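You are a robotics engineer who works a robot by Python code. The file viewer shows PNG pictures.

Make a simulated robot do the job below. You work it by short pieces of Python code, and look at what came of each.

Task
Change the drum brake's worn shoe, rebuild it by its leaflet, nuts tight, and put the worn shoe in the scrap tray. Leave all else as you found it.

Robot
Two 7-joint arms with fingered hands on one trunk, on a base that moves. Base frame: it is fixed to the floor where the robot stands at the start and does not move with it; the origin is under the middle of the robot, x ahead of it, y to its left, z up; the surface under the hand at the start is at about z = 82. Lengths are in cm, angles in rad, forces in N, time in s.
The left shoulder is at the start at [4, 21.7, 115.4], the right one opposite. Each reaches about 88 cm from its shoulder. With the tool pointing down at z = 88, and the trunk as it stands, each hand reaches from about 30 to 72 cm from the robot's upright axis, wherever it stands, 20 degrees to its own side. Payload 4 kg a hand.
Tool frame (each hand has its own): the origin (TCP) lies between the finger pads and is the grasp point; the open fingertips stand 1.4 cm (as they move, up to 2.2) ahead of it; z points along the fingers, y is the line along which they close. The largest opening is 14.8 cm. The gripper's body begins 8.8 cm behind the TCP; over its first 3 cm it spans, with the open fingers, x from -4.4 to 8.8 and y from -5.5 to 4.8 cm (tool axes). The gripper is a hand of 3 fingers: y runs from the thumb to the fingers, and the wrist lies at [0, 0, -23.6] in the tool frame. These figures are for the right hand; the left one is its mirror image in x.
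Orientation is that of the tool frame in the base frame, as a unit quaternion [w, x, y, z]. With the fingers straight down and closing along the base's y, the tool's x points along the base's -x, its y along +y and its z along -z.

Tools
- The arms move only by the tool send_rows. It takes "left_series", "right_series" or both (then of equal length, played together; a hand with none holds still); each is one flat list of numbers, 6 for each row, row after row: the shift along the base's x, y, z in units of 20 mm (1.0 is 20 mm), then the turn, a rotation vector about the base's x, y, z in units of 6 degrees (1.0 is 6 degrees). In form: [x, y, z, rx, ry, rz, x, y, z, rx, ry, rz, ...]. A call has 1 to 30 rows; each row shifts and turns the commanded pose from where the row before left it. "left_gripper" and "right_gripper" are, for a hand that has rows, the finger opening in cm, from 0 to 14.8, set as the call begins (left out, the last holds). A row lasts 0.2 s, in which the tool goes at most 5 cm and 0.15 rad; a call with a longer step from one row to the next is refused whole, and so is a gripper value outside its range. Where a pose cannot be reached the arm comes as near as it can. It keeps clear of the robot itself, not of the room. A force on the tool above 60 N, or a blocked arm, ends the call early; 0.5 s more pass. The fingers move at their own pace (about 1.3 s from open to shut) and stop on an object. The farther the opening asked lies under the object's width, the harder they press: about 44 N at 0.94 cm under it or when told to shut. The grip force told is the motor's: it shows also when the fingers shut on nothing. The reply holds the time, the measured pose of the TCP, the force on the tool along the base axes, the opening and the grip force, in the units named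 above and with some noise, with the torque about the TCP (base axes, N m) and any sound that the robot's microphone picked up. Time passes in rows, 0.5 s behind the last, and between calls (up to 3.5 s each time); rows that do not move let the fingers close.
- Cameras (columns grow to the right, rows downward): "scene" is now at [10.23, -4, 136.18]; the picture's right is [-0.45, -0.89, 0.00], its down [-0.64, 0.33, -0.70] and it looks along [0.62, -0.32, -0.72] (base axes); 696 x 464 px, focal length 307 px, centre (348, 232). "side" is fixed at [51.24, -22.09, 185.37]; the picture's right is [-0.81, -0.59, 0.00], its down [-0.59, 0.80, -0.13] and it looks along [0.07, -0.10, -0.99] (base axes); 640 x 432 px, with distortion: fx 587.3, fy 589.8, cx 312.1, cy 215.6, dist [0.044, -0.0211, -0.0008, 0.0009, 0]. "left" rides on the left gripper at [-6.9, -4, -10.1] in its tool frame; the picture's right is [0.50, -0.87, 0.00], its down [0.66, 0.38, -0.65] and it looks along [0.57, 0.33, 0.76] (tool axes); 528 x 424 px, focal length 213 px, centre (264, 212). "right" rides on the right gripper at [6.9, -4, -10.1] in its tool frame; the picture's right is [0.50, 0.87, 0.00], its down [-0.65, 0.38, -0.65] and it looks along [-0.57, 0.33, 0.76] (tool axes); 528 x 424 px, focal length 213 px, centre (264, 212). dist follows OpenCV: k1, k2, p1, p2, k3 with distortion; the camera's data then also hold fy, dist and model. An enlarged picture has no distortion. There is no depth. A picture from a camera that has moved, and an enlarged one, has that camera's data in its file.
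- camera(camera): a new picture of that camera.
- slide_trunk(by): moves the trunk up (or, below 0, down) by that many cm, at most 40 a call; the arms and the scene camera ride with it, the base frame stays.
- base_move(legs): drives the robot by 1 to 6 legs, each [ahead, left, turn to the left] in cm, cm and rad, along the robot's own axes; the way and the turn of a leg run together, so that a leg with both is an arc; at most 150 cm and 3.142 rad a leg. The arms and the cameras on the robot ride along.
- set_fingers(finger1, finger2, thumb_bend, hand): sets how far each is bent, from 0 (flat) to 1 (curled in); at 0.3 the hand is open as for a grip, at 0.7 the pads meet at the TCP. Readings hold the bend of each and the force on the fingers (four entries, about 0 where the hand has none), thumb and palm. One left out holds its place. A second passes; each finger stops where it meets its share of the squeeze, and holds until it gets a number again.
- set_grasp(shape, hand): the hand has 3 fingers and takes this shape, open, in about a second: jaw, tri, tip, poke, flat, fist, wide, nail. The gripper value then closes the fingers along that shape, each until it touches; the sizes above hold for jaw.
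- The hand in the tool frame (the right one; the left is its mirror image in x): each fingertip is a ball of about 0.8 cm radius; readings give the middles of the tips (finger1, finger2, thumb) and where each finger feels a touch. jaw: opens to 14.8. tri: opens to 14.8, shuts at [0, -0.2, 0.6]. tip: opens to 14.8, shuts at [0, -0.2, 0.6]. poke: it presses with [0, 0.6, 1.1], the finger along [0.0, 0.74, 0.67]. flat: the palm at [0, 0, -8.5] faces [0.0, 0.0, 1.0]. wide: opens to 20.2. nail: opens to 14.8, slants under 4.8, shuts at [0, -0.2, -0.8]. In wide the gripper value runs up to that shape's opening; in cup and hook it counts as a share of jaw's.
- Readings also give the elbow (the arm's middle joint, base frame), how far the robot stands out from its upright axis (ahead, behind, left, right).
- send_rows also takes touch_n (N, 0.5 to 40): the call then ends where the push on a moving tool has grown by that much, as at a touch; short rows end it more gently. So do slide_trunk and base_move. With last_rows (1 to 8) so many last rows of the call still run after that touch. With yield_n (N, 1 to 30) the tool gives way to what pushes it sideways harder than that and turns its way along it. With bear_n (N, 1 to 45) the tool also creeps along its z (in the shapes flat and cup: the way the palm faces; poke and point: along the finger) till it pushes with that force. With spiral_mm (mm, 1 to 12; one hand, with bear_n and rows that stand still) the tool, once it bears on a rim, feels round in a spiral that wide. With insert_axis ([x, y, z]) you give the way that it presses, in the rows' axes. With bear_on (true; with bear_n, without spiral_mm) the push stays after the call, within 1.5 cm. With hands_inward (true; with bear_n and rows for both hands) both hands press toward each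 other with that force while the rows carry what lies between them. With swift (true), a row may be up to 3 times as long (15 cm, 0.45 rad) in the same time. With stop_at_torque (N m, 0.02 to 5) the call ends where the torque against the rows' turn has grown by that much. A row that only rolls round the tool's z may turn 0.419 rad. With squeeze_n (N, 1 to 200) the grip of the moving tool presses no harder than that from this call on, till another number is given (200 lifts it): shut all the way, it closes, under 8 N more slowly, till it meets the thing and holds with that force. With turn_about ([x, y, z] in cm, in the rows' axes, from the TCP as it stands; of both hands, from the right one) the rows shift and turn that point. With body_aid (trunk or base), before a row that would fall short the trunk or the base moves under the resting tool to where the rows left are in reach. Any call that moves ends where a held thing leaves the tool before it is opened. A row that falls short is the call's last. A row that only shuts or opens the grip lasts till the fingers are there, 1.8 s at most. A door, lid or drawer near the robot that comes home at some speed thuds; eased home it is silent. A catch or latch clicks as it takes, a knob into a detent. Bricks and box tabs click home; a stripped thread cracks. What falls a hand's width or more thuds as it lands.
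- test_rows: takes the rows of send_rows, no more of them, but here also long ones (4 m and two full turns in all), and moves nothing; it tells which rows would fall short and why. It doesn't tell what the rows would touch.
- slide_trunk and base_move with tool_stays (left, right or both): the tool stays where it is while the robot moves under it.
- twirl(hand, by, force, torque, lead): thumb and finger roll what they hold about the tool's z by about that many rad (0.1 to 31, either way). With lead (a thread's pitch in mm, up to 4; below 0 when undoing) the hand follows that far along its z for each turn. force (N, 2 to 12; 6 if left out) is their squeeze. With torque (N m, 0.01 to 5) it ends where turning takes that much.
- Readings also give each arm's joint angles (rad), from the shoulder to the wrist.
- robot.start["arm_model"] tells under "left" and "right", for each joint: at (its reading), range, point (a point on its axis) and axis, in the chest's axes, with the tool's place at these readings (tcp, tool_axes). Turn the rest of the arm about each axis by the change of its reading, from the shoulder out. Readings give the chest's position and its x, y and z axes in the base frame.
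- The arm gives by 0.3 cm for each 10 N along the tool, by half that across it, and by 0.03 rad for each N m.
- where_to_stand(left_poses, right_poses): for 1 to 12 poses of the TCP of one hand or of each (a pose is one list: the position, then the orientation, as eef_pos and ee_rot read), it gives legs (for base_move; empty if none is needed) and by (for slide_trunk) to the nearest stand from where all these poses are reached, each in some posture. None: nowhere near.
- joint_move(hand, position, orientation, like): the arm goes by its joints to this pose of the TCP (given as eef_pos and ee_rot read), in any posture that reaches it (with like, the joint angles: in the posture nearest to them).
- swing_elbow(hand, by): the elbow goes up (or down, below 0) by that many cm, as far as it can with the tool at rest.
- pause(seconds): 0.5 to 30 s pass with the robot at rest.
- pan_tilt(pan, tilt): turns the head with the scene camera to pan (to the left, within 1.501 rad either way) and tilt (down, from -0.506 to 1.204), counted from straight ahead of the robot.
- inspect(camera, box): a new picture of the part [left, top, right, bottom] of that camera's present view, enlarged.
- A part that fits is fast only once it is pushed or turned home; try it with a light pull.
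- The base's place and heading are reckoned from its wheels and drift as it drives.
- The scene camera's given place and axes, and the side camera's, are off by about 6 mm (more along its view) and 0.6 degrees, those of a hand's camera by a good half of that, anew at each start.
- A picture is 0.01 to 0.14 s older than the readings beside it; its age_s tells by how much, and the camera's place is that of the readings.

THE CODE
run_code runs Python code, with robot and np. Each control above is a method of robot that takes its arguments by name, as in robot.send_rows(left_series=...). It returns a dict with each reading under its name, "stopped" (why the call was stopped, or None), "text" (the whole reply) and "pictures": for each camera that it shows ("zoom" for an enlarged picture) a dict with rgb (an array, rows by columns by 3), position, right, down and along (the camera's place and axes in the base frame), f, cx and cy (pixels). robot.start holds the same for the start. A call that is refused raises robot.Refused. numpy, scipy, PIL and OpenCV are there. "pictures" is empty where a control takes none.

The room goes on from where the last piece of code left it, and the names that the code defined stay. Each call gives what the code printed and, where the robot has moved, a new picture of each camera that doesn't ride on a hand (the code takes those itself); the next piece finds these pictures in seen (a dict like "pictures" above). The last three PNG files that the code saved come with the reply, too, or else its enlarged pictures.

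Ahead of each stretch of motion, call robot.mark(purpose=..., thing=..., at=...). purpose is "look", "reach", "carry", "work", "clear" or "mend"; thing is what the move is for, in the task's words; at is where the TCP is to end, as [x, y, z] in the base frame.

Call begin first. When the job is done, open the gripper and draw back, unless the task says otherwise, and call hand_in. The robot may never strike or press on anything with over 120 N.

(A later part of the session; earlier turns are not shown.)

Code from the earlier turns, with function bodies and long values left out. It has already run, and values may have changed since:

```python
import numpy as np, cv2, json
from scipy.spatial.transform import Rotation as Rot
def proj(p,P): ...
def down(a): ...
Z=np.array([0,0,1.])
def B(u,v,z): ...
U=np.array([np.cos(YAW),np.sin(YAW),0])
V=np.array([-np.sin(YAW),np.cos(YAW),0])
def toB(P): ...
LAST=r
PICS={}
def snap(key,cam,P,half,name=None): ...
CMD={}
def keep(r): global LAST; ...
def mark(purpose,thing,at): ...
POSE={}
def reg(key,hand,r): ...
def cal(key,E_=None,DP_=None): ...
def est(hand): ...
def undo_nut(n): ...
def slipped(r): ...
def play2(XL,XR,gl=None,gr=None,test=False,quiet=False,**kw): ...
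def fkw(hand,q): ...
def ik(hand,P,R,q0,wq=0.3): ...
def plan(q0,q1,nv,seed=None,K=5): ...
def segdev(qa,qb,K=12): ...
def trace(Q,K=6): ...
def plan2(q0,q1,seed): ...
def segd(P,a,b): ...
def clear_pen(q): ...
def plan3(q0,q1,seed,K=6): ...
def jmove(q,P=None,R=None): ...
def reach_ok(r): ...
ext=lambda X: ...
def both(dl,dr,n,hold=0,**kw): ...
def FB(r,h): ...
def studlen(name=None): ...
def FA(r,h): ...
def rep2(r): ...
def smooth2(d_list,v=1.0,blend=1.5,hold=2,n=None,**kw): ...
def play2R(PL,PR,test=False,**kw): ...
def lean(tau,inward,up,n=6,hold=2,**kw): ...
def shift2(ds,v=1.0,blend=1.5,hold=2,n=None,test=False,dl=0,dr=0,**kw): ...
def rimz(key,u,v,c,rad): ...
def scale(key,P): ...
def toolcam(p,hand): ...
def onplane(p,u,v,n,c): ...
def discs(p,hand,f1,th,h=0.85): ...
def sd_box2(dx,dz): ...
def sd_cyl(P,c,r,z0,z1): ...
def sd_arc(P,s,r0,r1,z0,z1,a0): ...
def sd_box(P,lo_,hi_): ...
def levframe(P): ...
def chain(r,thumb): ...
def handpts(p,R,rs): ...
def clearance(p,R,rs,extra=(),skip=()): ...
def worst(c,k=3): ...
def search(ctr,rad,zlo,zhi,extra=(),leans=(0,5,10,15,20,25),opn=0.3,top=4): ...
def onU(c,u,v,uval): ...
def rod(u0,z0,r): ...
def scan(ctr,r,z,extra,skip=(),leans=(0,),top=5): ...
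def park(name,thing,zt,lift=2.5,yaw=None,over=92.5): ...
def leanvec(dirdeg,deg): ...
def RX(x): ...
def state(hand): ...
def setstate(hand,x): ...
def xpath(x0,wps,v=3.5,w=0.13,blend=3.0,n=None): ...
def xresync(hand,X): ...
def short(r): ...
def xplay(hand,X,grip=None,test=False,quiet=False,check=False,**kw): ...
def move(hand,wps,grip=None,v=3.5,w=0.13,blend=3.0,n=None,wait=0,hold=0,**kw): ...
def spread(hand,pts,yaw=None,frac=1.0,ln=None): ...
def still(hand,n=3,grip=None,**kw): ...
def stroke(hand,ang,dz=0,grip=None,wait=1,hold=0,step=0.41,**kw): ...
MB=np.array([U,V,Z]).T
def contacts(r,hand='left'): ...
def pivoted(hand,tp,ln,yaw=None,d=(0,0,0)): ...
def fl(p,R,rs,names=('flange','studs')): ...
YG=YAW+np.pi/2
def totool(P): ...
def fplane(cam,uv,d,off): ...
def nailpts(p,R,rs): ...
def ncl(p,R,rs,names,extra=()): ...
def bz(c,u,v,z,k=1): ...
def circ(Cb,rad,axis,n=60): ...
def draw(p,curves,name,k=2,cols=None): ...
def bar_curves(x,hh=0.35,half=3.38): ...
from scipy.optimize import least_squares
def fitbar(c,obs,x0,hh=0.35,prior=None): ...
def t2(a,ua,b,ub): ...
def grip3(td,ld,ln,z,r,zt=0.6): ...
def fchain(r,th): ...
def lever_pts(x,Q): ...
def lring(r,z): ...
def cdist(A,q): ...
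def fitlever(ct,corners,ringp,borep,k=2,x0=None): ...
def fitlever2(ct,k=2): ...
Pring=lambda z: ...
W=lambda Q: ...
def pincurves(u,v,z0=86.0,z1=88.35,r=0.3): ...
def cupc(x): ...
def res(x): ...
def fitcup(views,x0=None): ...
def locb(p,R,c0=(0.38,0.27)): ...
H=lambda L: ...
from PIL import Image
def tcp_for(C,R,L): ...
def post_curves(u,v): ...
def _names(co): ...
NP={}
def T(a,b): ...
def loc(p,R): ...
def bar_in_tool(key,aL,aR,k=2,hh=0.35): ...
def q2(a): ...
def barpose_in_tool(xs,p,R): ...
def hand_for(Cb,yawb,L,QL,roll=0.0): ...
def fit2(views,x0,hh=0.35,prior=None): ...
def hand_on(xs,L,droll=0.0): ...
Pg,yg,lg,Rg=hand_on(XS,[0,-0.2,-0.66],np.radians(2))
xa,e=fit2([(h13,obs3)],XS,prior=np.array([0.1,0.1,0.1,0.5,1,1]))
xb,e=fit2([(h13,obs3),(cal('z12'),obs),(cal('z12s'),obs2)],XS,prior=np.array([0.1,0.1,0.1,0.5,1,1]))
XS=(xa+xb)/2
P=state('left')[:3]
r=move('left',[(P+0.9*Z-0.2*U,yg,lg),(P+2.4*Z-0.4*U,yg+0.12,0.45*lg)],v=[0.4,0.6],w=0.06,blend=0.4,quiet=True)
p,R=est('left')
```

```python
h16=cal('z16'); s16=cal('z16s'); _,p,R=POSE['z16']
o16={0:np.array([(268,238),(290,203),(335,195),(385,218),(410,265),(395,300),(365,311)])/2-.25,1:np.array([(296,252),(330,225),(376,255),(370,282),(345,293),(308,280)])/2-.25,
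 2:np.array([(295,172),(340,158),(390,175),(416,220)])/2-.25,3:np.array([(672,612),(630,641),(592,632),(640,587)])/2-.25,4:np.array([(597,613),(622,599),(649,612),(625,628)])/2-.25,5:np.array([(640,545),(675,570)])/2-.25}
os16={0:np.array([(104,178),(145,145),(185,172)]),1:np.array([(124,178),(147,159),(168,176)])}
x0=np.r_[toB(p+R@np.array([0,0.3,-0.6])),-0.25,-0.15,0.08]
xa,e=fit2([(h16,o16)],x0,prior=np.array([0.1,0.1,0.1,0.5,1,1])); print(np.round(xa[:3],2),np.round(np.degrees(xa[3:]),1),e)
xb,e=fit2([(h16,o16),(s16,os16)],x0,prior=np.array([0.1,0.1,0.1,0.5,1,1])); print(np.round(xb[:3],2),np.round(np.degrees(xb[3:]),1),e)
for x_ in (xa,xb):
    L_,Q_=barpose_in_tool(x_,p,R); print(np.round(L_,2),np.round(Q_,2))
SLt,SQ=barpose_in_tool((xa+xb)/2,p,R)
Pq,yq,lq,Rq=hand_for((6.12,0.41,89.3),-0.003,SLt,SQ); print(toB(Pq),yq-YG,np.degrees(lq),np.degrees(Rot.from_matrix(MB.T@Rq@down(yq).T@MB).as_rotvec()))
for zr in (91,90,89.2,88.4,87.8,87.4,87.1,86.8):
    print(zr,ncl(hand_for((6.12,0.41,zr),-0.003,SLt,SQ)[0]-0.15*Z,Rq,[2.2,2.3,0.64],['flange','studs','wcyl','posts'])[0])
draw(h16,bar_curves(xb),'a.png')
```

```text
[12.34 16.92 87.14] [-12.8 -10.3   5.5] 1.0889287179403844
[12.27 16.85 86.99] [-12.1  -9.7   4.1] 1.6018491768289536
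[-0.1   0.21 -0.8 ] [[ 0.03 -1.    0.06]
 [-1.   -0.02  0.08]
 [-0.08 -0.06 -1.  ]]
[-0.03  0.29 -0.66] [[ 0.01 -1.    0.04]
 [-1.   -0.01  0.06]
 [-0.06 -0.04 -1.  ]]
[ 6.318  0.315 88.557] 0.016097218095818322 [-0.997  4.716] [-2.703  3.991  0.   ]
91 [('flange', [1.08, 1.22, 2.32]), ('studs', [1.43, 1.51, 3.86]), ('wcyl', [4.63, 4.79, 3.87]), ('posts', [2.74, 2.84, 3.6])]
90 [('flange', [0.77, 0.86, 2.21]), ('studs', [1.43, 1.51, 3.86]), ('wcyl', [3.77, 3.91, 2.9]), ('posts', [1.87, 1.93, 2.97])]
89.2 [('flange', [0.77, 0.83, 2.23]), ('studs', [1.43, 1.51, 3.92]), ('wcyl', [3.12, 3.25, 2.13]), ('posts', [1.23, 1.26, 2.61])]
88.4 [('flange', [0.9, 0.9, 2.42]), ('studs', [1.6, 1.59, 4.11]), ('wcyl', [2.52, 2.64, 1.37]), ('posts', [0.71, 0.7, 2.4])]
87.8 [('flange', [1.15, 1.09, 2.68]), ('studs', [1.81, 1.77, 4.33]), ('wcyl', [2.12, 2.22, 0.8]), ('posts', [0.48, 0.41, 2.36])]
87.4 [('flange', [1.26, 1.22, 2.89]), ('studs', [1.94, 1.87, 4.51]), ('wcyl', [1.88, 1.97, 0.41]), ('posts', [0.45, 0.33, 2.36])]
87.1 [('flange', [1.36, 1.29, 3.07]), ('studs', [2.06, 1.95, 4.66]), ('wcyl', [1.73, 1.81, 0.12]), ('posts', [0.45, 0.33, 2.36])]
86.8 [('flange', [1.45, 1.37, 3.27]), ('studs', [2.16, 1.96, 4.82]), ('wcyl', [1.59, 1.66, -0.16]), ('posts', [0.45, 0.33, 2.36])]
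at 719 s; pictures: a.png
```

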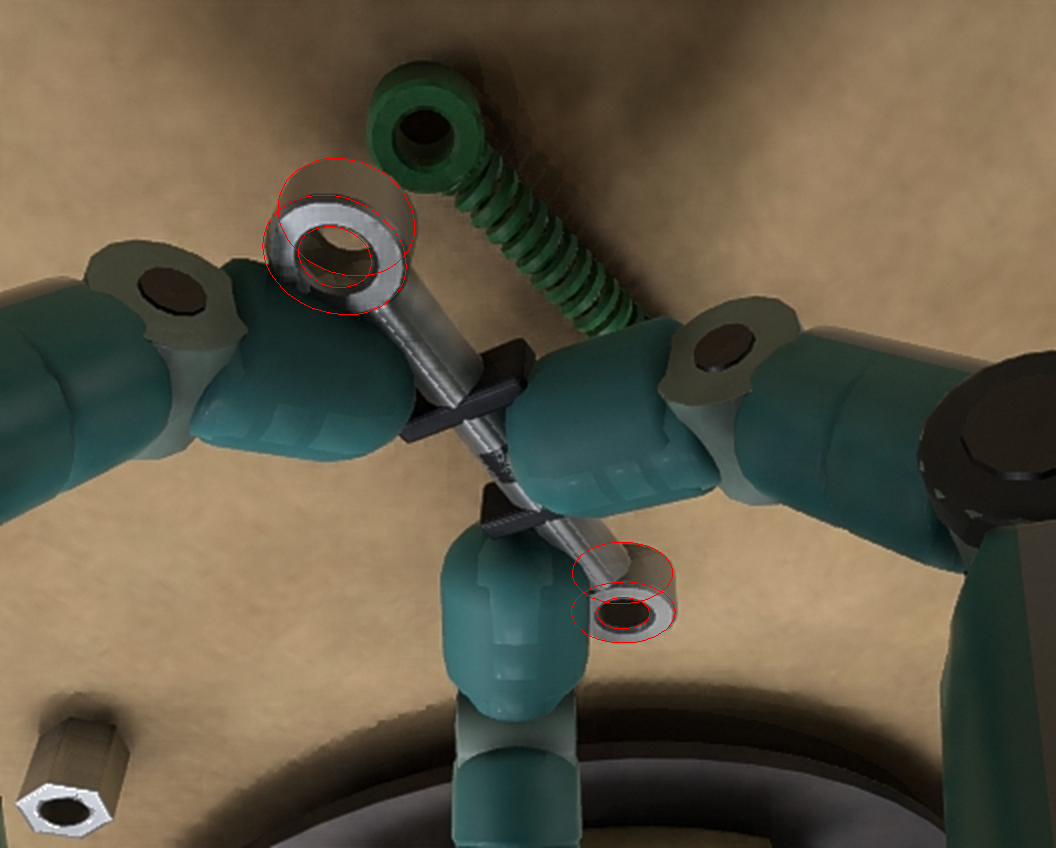

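```python
SLt,SQ=barpose_in_tool(0.25*xa+0.75*xb,p,R)
Pq,yq,lq,Rq=hand_for((6.12,0.41,89.35),-0.003,SLt,SQ)
mark('carry','strut',Pq)
r=move('left',[(B(11.8,14.5,90.6),yq-0.08,0.5*lq),(B(7.3,3.0,91.4),yq,lq),(Pq+1.3*Z+0.15*U,yq,lq),(Pq,yq,lq)],v=[1.8,2.6,1.5,0.7],w=0.07,blend=1.5,quiet=True)
contacts(r); p,R=est('left'); print(toB(p),toB(p+R@SLt), r['left_fingertips'])
snap('z17','left',B(6.1,0.4,88.8),115); reg('z17','left',r)
snap('z17s','scene',B(6.1,0.4,88.8),28); snap('z17d','side',B(13,16.3,84.5),53)
Image.fromarray(PICS['z17']['rgb']).resize((1056,848)).save('a.png')
Image.fromarray(PICS['z17s']['rgb']).resize((1392,928),Image.LANCZOS).save('b.png')
Image.fromarray(PICS['z17d']['rgb']).save('c.png')
```

```text
t 721.8 tcp [ 6.337  0.218 88.47 ] mF [0.2, -1.2, -0.3] ff [2.4, 2.3, 0.0, 0.0, 4.5, 0.1] bend [0.67, 0.67, 0.64] w 1.26 
   tip [ 5.156  2.076 89.271] touch [ 5.531  2.005 89.044] dir [ 0.375 -0.071 -0.227] below 31
   tip [ 5.119 -1.682 89.453] touch [ 5.661 -1.538 89.234] dir [ 0.542  0.144 -0.219] below 21
   tip [ 7.053  0.287 89.435] touch [ 6.542  0.257 88.804] dir [-0.51  -0.03  -0.632] below 51
[ 6.317  0.295 88.49 ] [ 6.104  0.365 89.202] [[-1.85, 1.2, -0.79], [1.91, 1.33, -0.8], [-0.01, -0.64, -1.02]]
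at 722 s; pictures: scene, side, a.png, b.png, c.png
```

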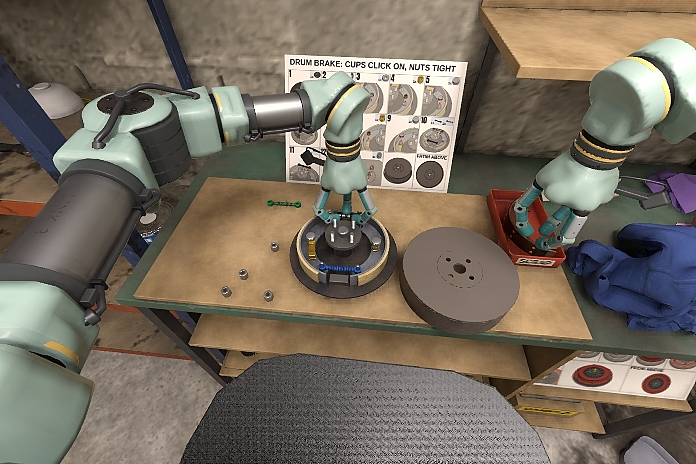

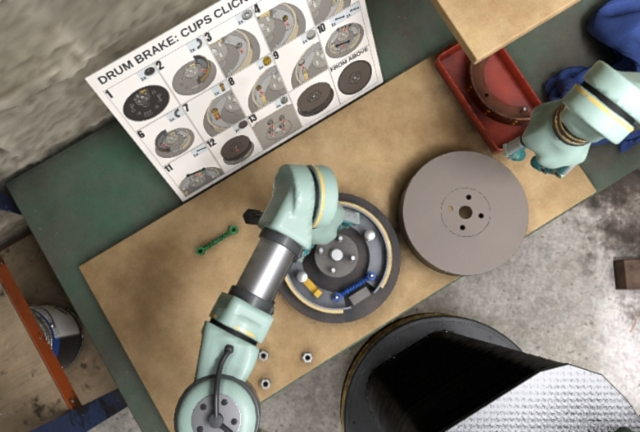

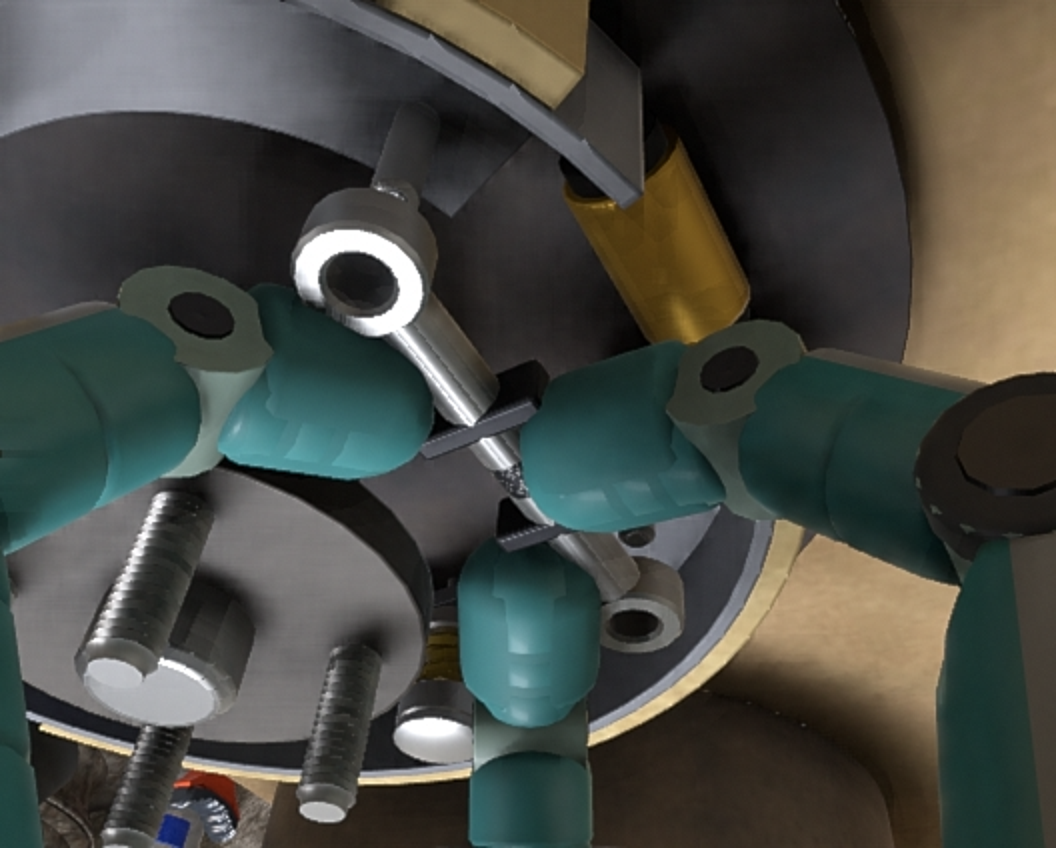

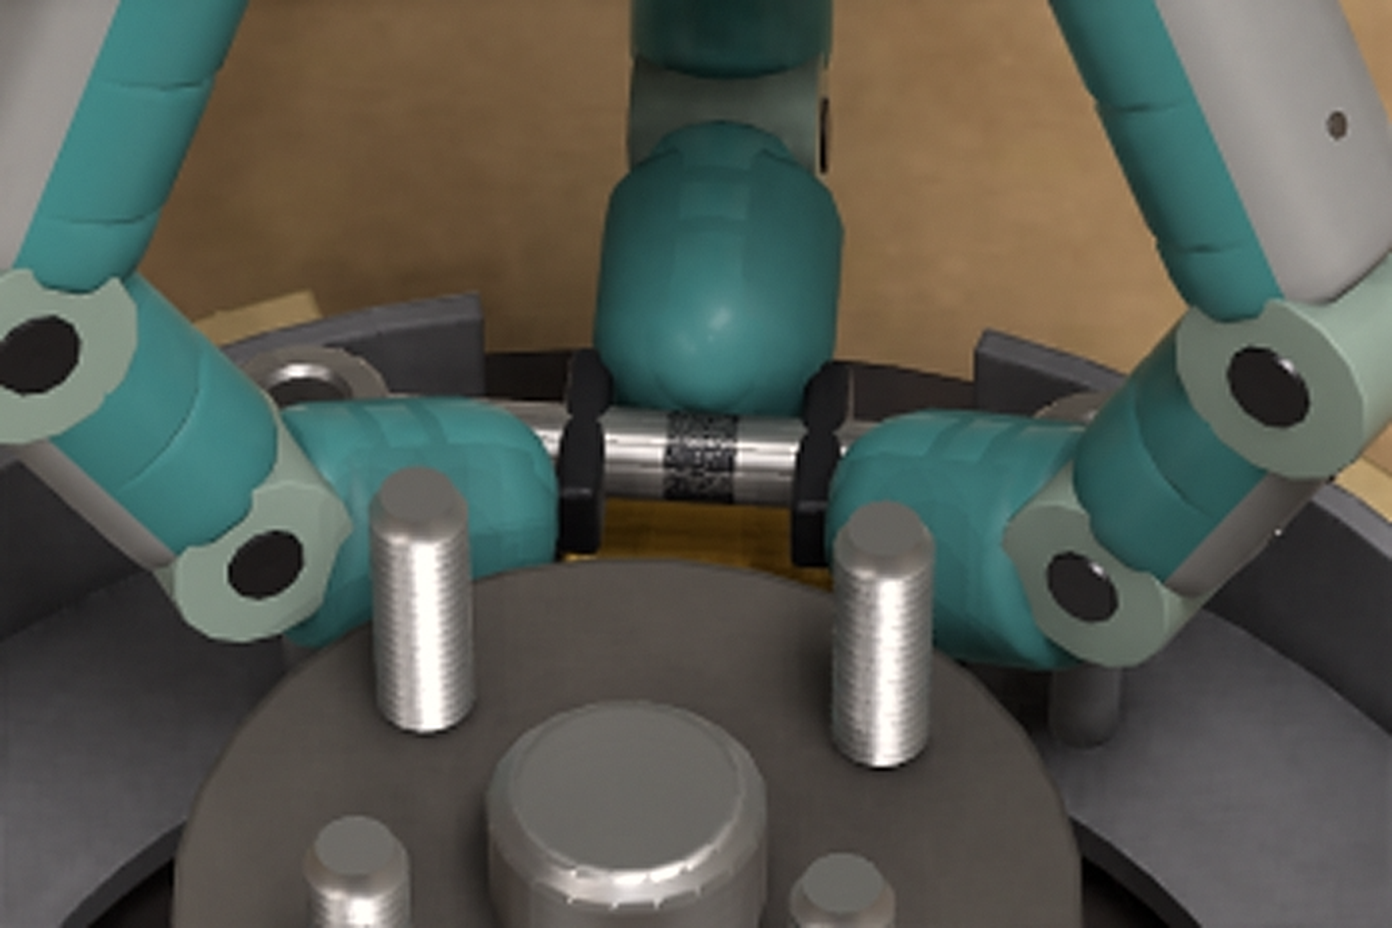

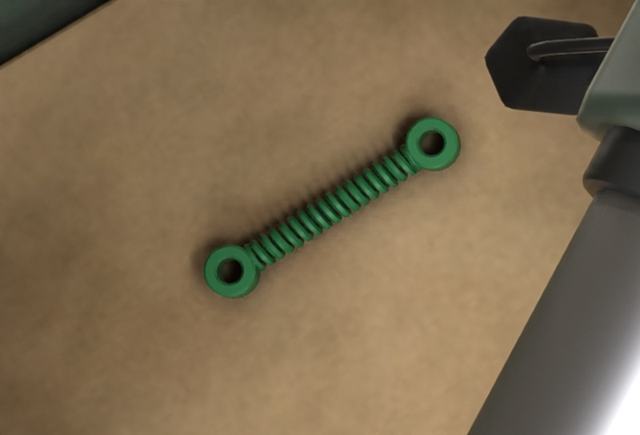

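```python
snap('z17a','left',B(6.1,3.76,88.3),40); reg('z17a','left',LAST); snap('z17b','left',B(6.1,-2.94,88.3),40); reg('z17b','left',LAST)
def regcam(c,pts):
    """shift camera c so that known bench points fall on the given pixels"""
    def sh(d): return dict(c,position=np.array(c['position'])+d)
    f=lambda d:np.r_[np.concatenate([proj(sh(d),B(*P_3))[0]-np.array(q) for P_3,q in pts]),d*3]
    s_=least_squares(f,np.zeros(3)); print('cam shift',np.round(MB.T@s_.x,2),'res',np.round(s_.fun[:-3],1)); return s_.x
h17=cal('z17'); s17=cal('z17s'); _,p,R=POSE['z17']
dcam=regcam(h17,[(NP['sFL'],q2((114,672))),(NP['sFR'],q2((323,809))),(np.r_[NP['FR'][:2],88.0],q2((637,538))),(np.r_[NP['FL'][:2],86.0],q2((414,122)))])
def shifted(c,d): return dict(c,position=np.array(c['position'])+d)
o17={0:np.array([(293,262),(310,236),(350,228),(400,245),(424,290),(410,322),(378,334)])/2-.25,1:np.array([(322,275),(355,253),(396,283),(365,314)])/2-.25,
 2:np.array([(325,196),(365,186),(412,205),(436,250)])/2-.25,3:np.array([(680,625),(640,652),(603,643)])/2-.25,4:np.array([(608,624),(633,610),(659,624),(635,639)])/2-.25,5:np.array([(650,558),(682,582)])/2-.25}
os17={0:np.array([(245,365),(310,345),(365,362),(388,393)])/2-.25,1:np.array([(270,392),(305,374),(345,392)])/2-.25,3:np.array([(1040,412),(1095,392)])/2-.25}
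x0=np.r_[toB(p+R@SLt),0,0,0]
for nm,views in (('hand',[(shifted(h17,dcam),o17)]),('both',[(shifted(h17,dcam),o17),(s17,os17)])):
    xb,e=fit2(views,x0,prior=np.array([0.1,0.1,0.1,0.5,1,1])); cv=bar_curves(xb)
    print(nm,np.round(xb[:3],2),np.round(np.degrees(xb[3:]),1),round(e,2),'bottoms',np.round(toB(cv[2][:-1].mean(0)),2),np.round(toB(cv[5][:-1].mean(0)),2))
pc_=[circ(np.r_[NP[k][:2],z_],0.25,[0,0,1.]) for k in ('FL','FR') for z_ in (86.0,87.85)]
draw(shifted(cal('z17a'),dcam),bar_curves(xb)+pc_,'a.png'); draw(shifted(cal('z17b'),dcam),bar_curves(xb)+pc_,'b.png'); draw(s17,bar_curves(xb)+pc_,'c.png')
```

```text
cam shift [-0.08 -0.03 -0.04] res [ 0.7  0.5  0.5  0.2 -1.5  0.3 -0.  -1. ]
hand [ 6.03  0.31 89.13] [-2.9  0.4 -0.4] 0.81 bottoms [ 6.02  3.69 88.75] [ 6.07 -3.07 88.8 ]
both [ 6.03  0.32 89.13] [-2.4  0.5 -0.5] 0.8 bottoms [ 6.01  3.7  88.76] [ 6.07 -3.06 88.81]
at 722 s; pictures: a.png, b.png, c.png
```

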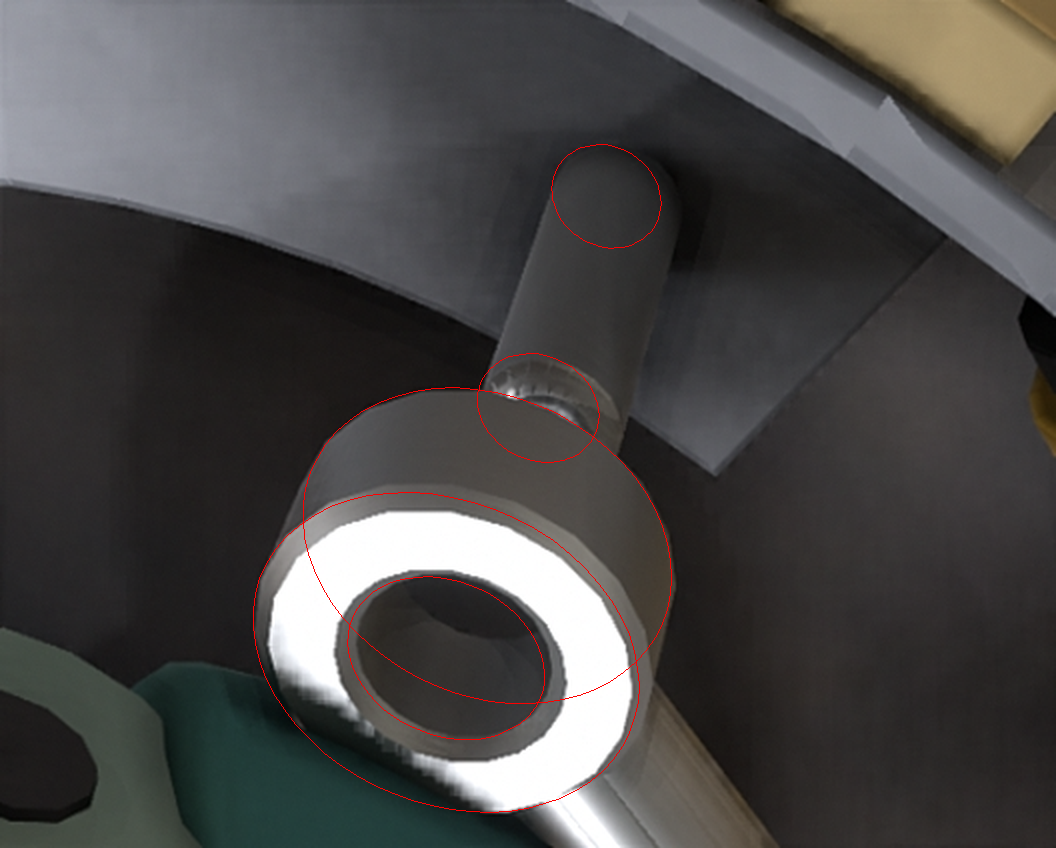

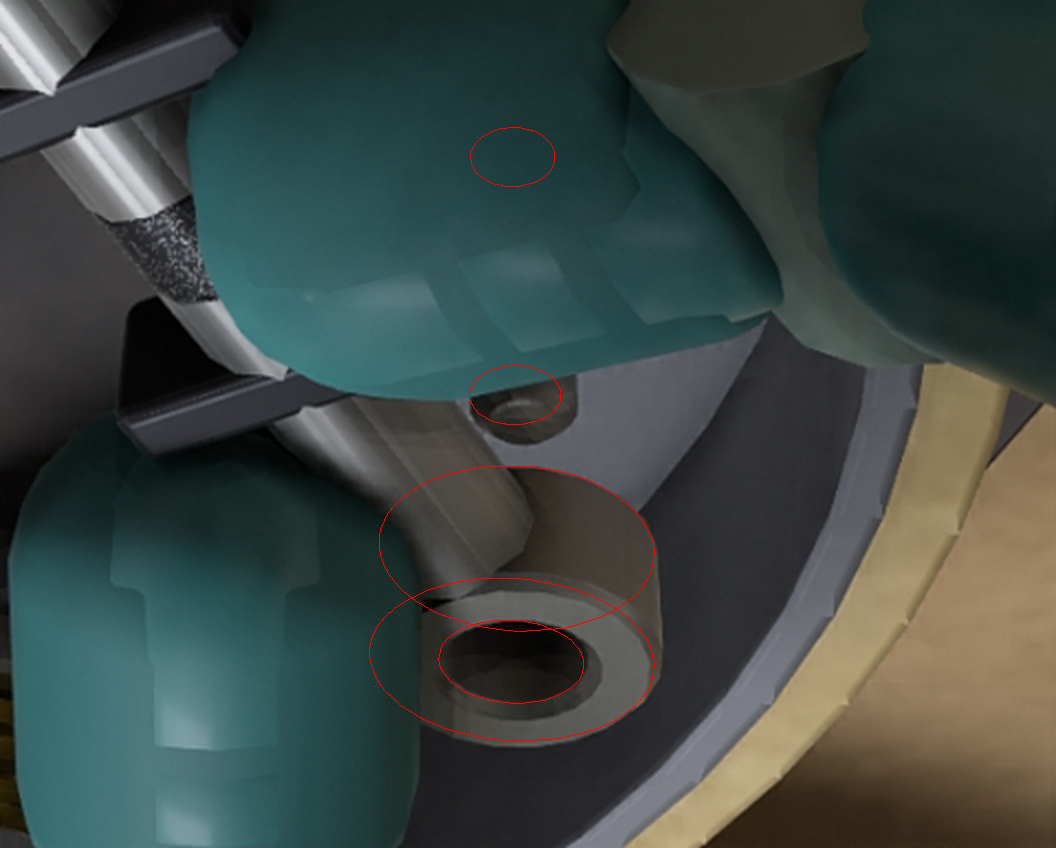

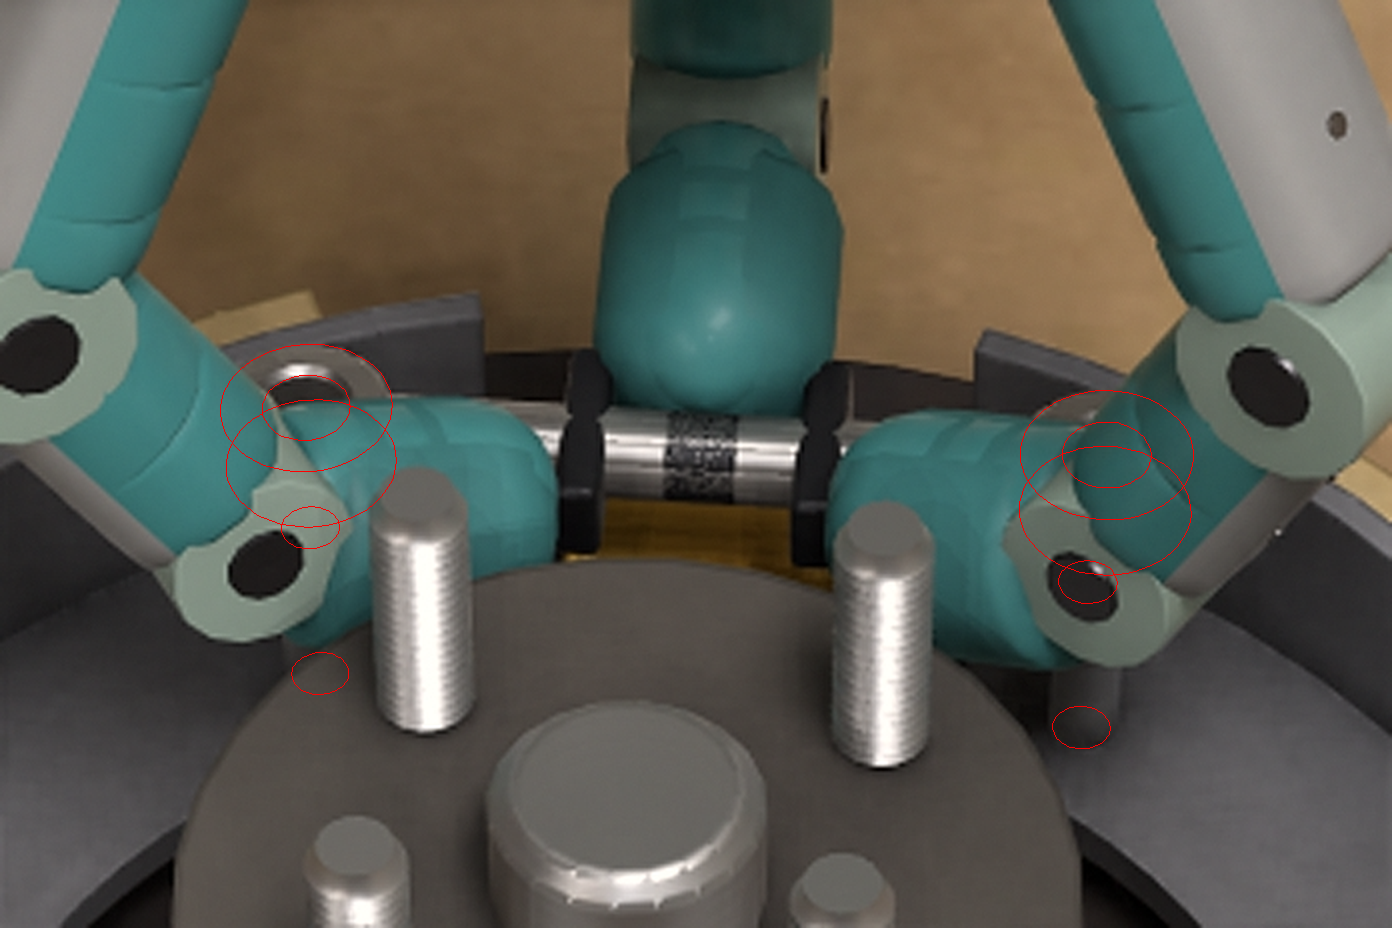

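```python
pe,Re=POSE['z17'][1:]; pe=pe+dcam
SLt,SQ=barpose_in_tool(xb,pe,Re)
def goto_bar(Cb,yawb,pe,Re,roll=0.0):
    """commanded pose that takes the held bar from the estimated hand pose (pe,Re) to Cb"""
    Pt,_,_,Rt=hand_for(Cb,yawb,SLt,SQ,roll); pc_,Rc_=CMD['left']; Rn=Rt@Re.T@Rc_
    f=lambda q:Rot.from_matrix(RX(np.r_[0,0,0,q])@Rn.T).as_rotvec(); q=least_squares(f,state('left')[3:]).x
    return pc_+(Pt-pe),q[0],q[1:]
wp=goto_bar((6.135,0.41,88.62),0.003,pe,Re,np.radians(-1)); print(toB(wp[0]),toB(state('left')[:3]),wp[1:],state('left')[3:])
r=move('left',[wp],v=0.3,touch_n=2.5,quiet=True)
contacts(r); p,R=est('left'); print(toB(p+dcam+R@SLt))
snap('z18','left',B(6.1,0.4,88.8),115); reg('z18','left',r)
snap('z18s','scene',B(6.1,0.4,88.8),28)
Image.fromarray(PICS['z18']['rgb']).resize((1056,848)).save('a.png')
Image.fromarray(PICS['z18s']['rgb']).resize((1392,928),Image.LANCZOS).save('b.png')
```

```text
[ 6.433  0.433 88.121] [ 6.341  0.339 88.64 ] (np.float64(1.1913205188988818), array([0.004, 0.097])) [ 1.196 -0.013  0.077]
t 722.9 tcp [ 6.39   0.272 87.96 ] mF [-0.4, -0.5, -0.2] ff [2.4, 2.2, 0.1, 0.0, 4.4, 0.0] bend [0.67, 0.67, 0.64] w 1.26 
   tip [ 5.239  2.127 88.809] touch [ 5.612  2.105 88.52 ] dir [ 0.373 -0.022 -0.289] below 38
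   tip [ 5.186 -1.632 88.952] touch [ 5.819 -1.468 88.681] dir [ 0.633  0.164 -0.271] below 23
   tip [ 7.13   0.327 88.909] touch [ 6.532  0.328 88.376] dir [-0.597  0.001 -0.533] below 42
[ 6.13   0.343 88.529]
at 723 s; pictures: scene, side, a.png, b.png
```

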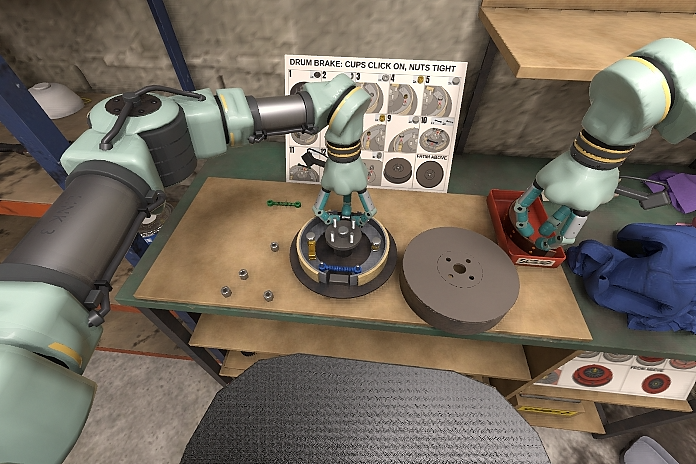

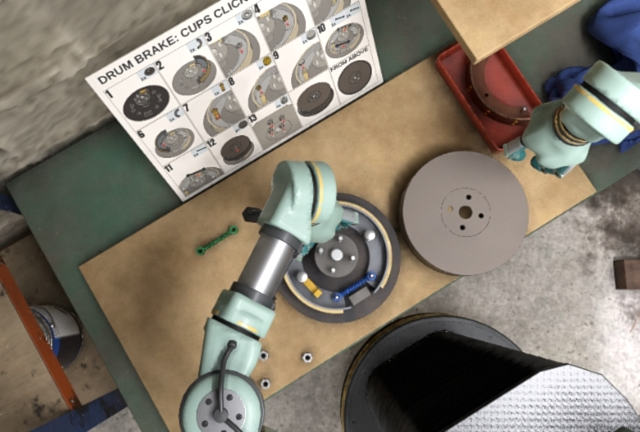

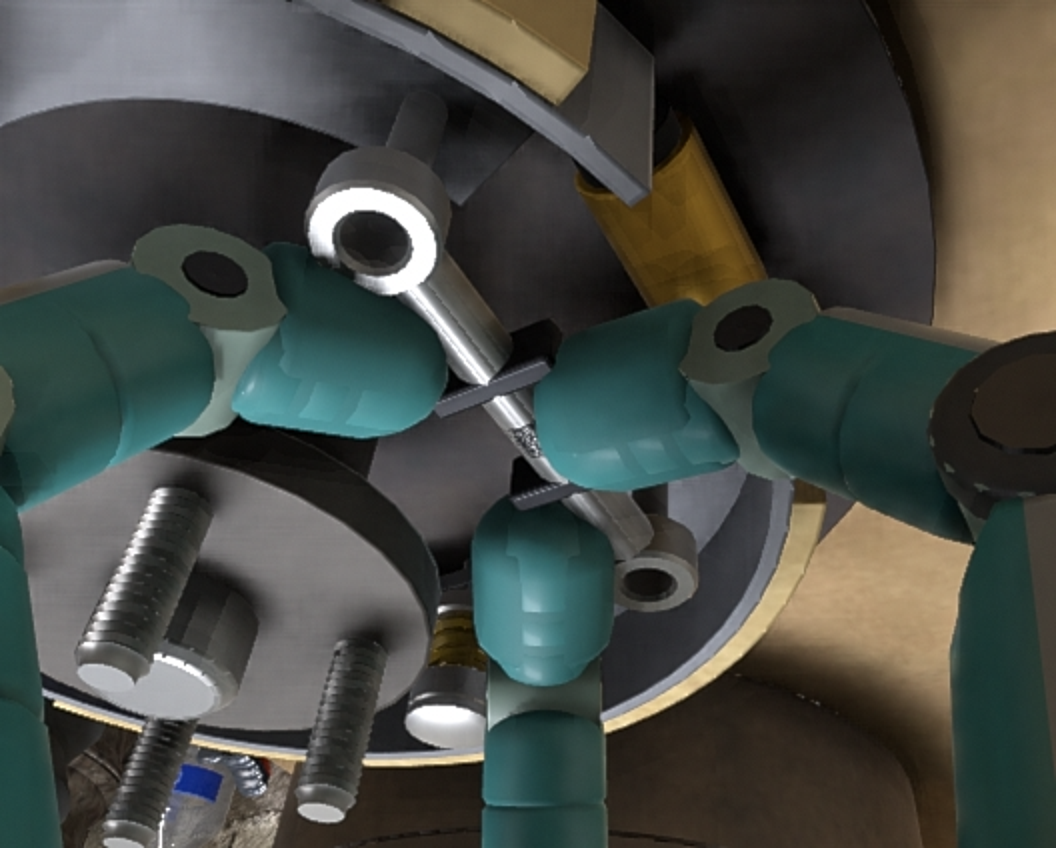

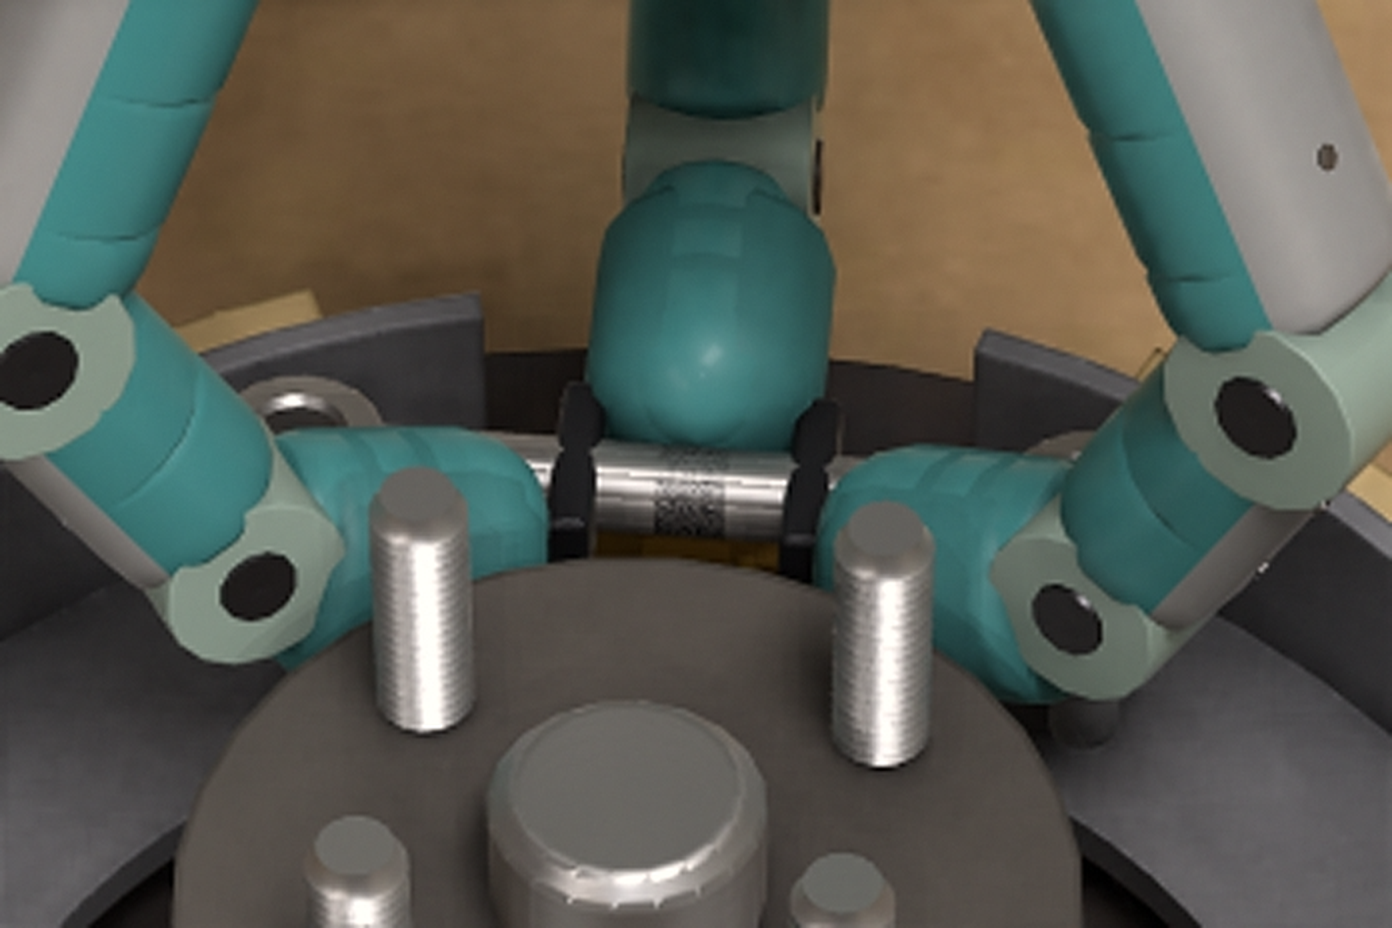

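```python
h18=cal('z18'); s18=cal('z18s'); _,p,R=POSE['z18']
dcam=regcam(h18,[(NP['sFL'],q2((106,678))),(NP['sFR'],q2((323,810))),(np.r_[NP['FL'][:2],86.0],q2((424,110)))])
o18={0:np.array([(306,222),(323,193),(363,184),(413,203),(440,248),(425,282),(392,294)])/2-.25,1:np.array([(337,233),(369,211),(411,242),(380,273)])/2-.25,
 2:np.array([(339,155),(379,145),(426,164),(450,209)])/2-.25,3:np.array([(696,584),(655,611),(617,602)])/2-.25,4:np.array([(622,583),(648,569),(674,583),(650,598)])/2-.25,5:np.array([(664,517),(696,541)])/2-.25}
os18={0:np.array([(240,396),(305,376),(358,392),(382,424)])/2-.25,1:np.array([(265,420),(300,404),(340,420)])/2-.25,3:np.array([(1030,448),(1085,429)])/2-.25}
xb2,e=fit2([(shifted(h18,dcam),o18),(s18,os18)],np.r_[toB(p+R@SLt),0,0,0],prior=np.array([0.1,0.1,0.1,0.5,1,1])); cv=bar_curves(xb2)
print(np.round(xb2[:3],2),np.round(np.degrees(xb2[3:]),1),round(e,2),'bottoms',np.round(toB(cv[2][:-1].mean(0)),2),np.round(toB(cv[5][:-1].mean(0)),2))
print('knurl v',bz(s18,689,494,88.55,2), 'before',bz(s17,700,455,89.13,2))
pc_=[circ(np.r_[NP[k][:2],z_],0.29,[0,0,1.]) for k in ('FL','FR') for z_ in (86.0,86.7,87.3)]
draw(shifted(h18,dcam),bar_curves(xb2)+pc_,'a.png',k=3)
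```

```text
cam shift [-0.08  0.06  0.01] res [ 0.3 -0.1  0.1  0.3 -0.5 -0.2]
[ 6.15  0.43 88.59] [-0.4  0.2  0. ] 0.63 bottoms [ 6.14  3.81 88.24] [ 6.17 -2.95 88.23]
knurl v [ 6.15  0.49 88.55] before [ 6.06  0.37 89.13]
at 723 s; pictures: a.png
```

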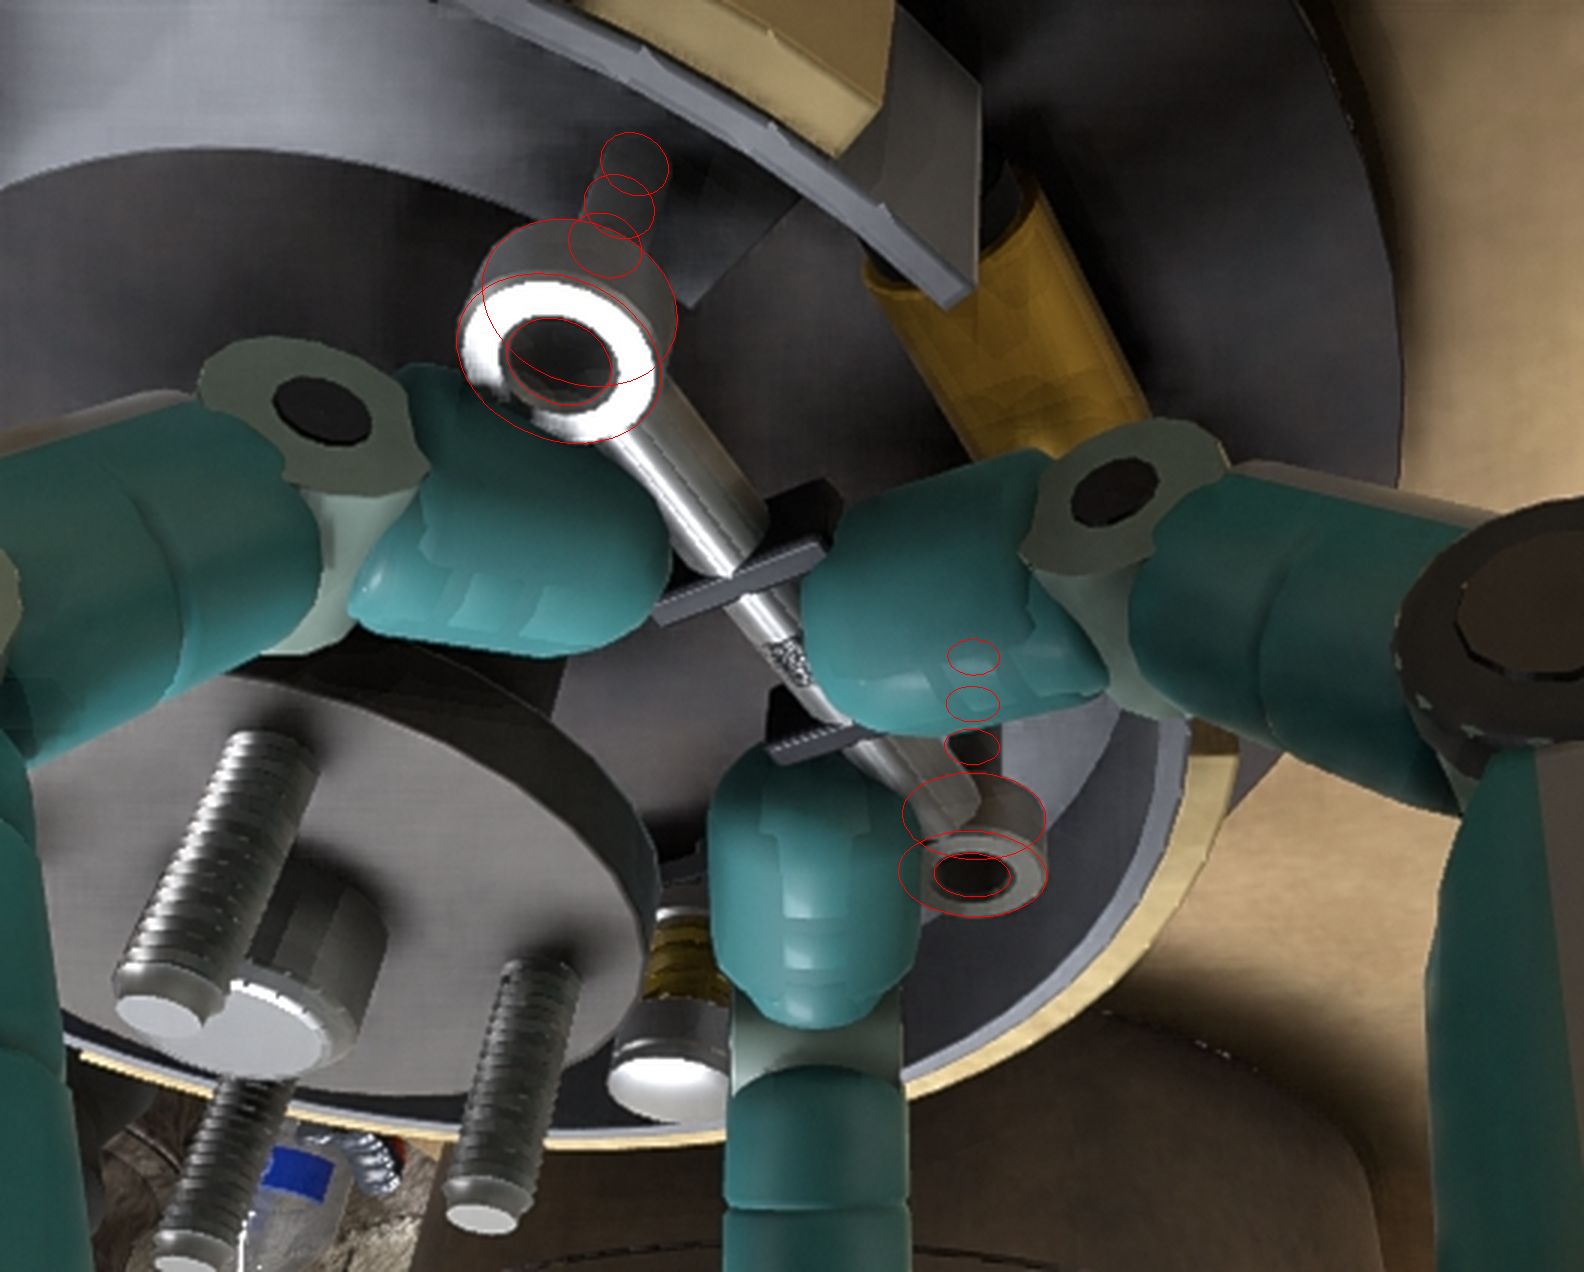

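```python
x_=state('left'); P=x_[:3]
r=move('left',[(P-0.02*U-0.02*V-0.62*Z,x_[3],x_[4:])],v=0.2,touch_n=2,quiet=True)
contacts(r); p,R=est('left'); print(toB(p+dcam+R@SLt))
snap('z19','left',B(6.1,0.4,88.2),115); reg('z19','left',r)
snap('z19s','scene',B(6.1,0.4,88.8),28)
Image.fromarray(PICS['z19']['rgb']).resize((1056,848)).save('a.png')
Image.fromarray(PICS['z19s']['rgb']).save('b.png')
```

```text
t 724.3 tcp [ 6.339  0.37  87.46 ] mF [1.2, -0.3, -0.4] ff [2.3, 1.9, 0.1, 0.0, 4.9, 0.1] bend [0.67, 0.67, 0.64] w 1.26 
   tip [ 5.195  2.229 88.308] touch [ 5.584  2.215 87.987] dir [ 0.39  -0.014 -0.321] below 39
   tip [ 5.129 -1.53  88.452] touch [ 5.717 -1.454 88.018] dir [ 0.588  0.076 -0.435] below 36
   tip [ 7.079  0.423 88.409] touch [ 6.487  0.585 87.85 ] dir [-0.592  0.162 -0.559] below 42
[ 6.136  0.43  88.152]
at 724 s; pictures: scene, side, a.png, b.png
```

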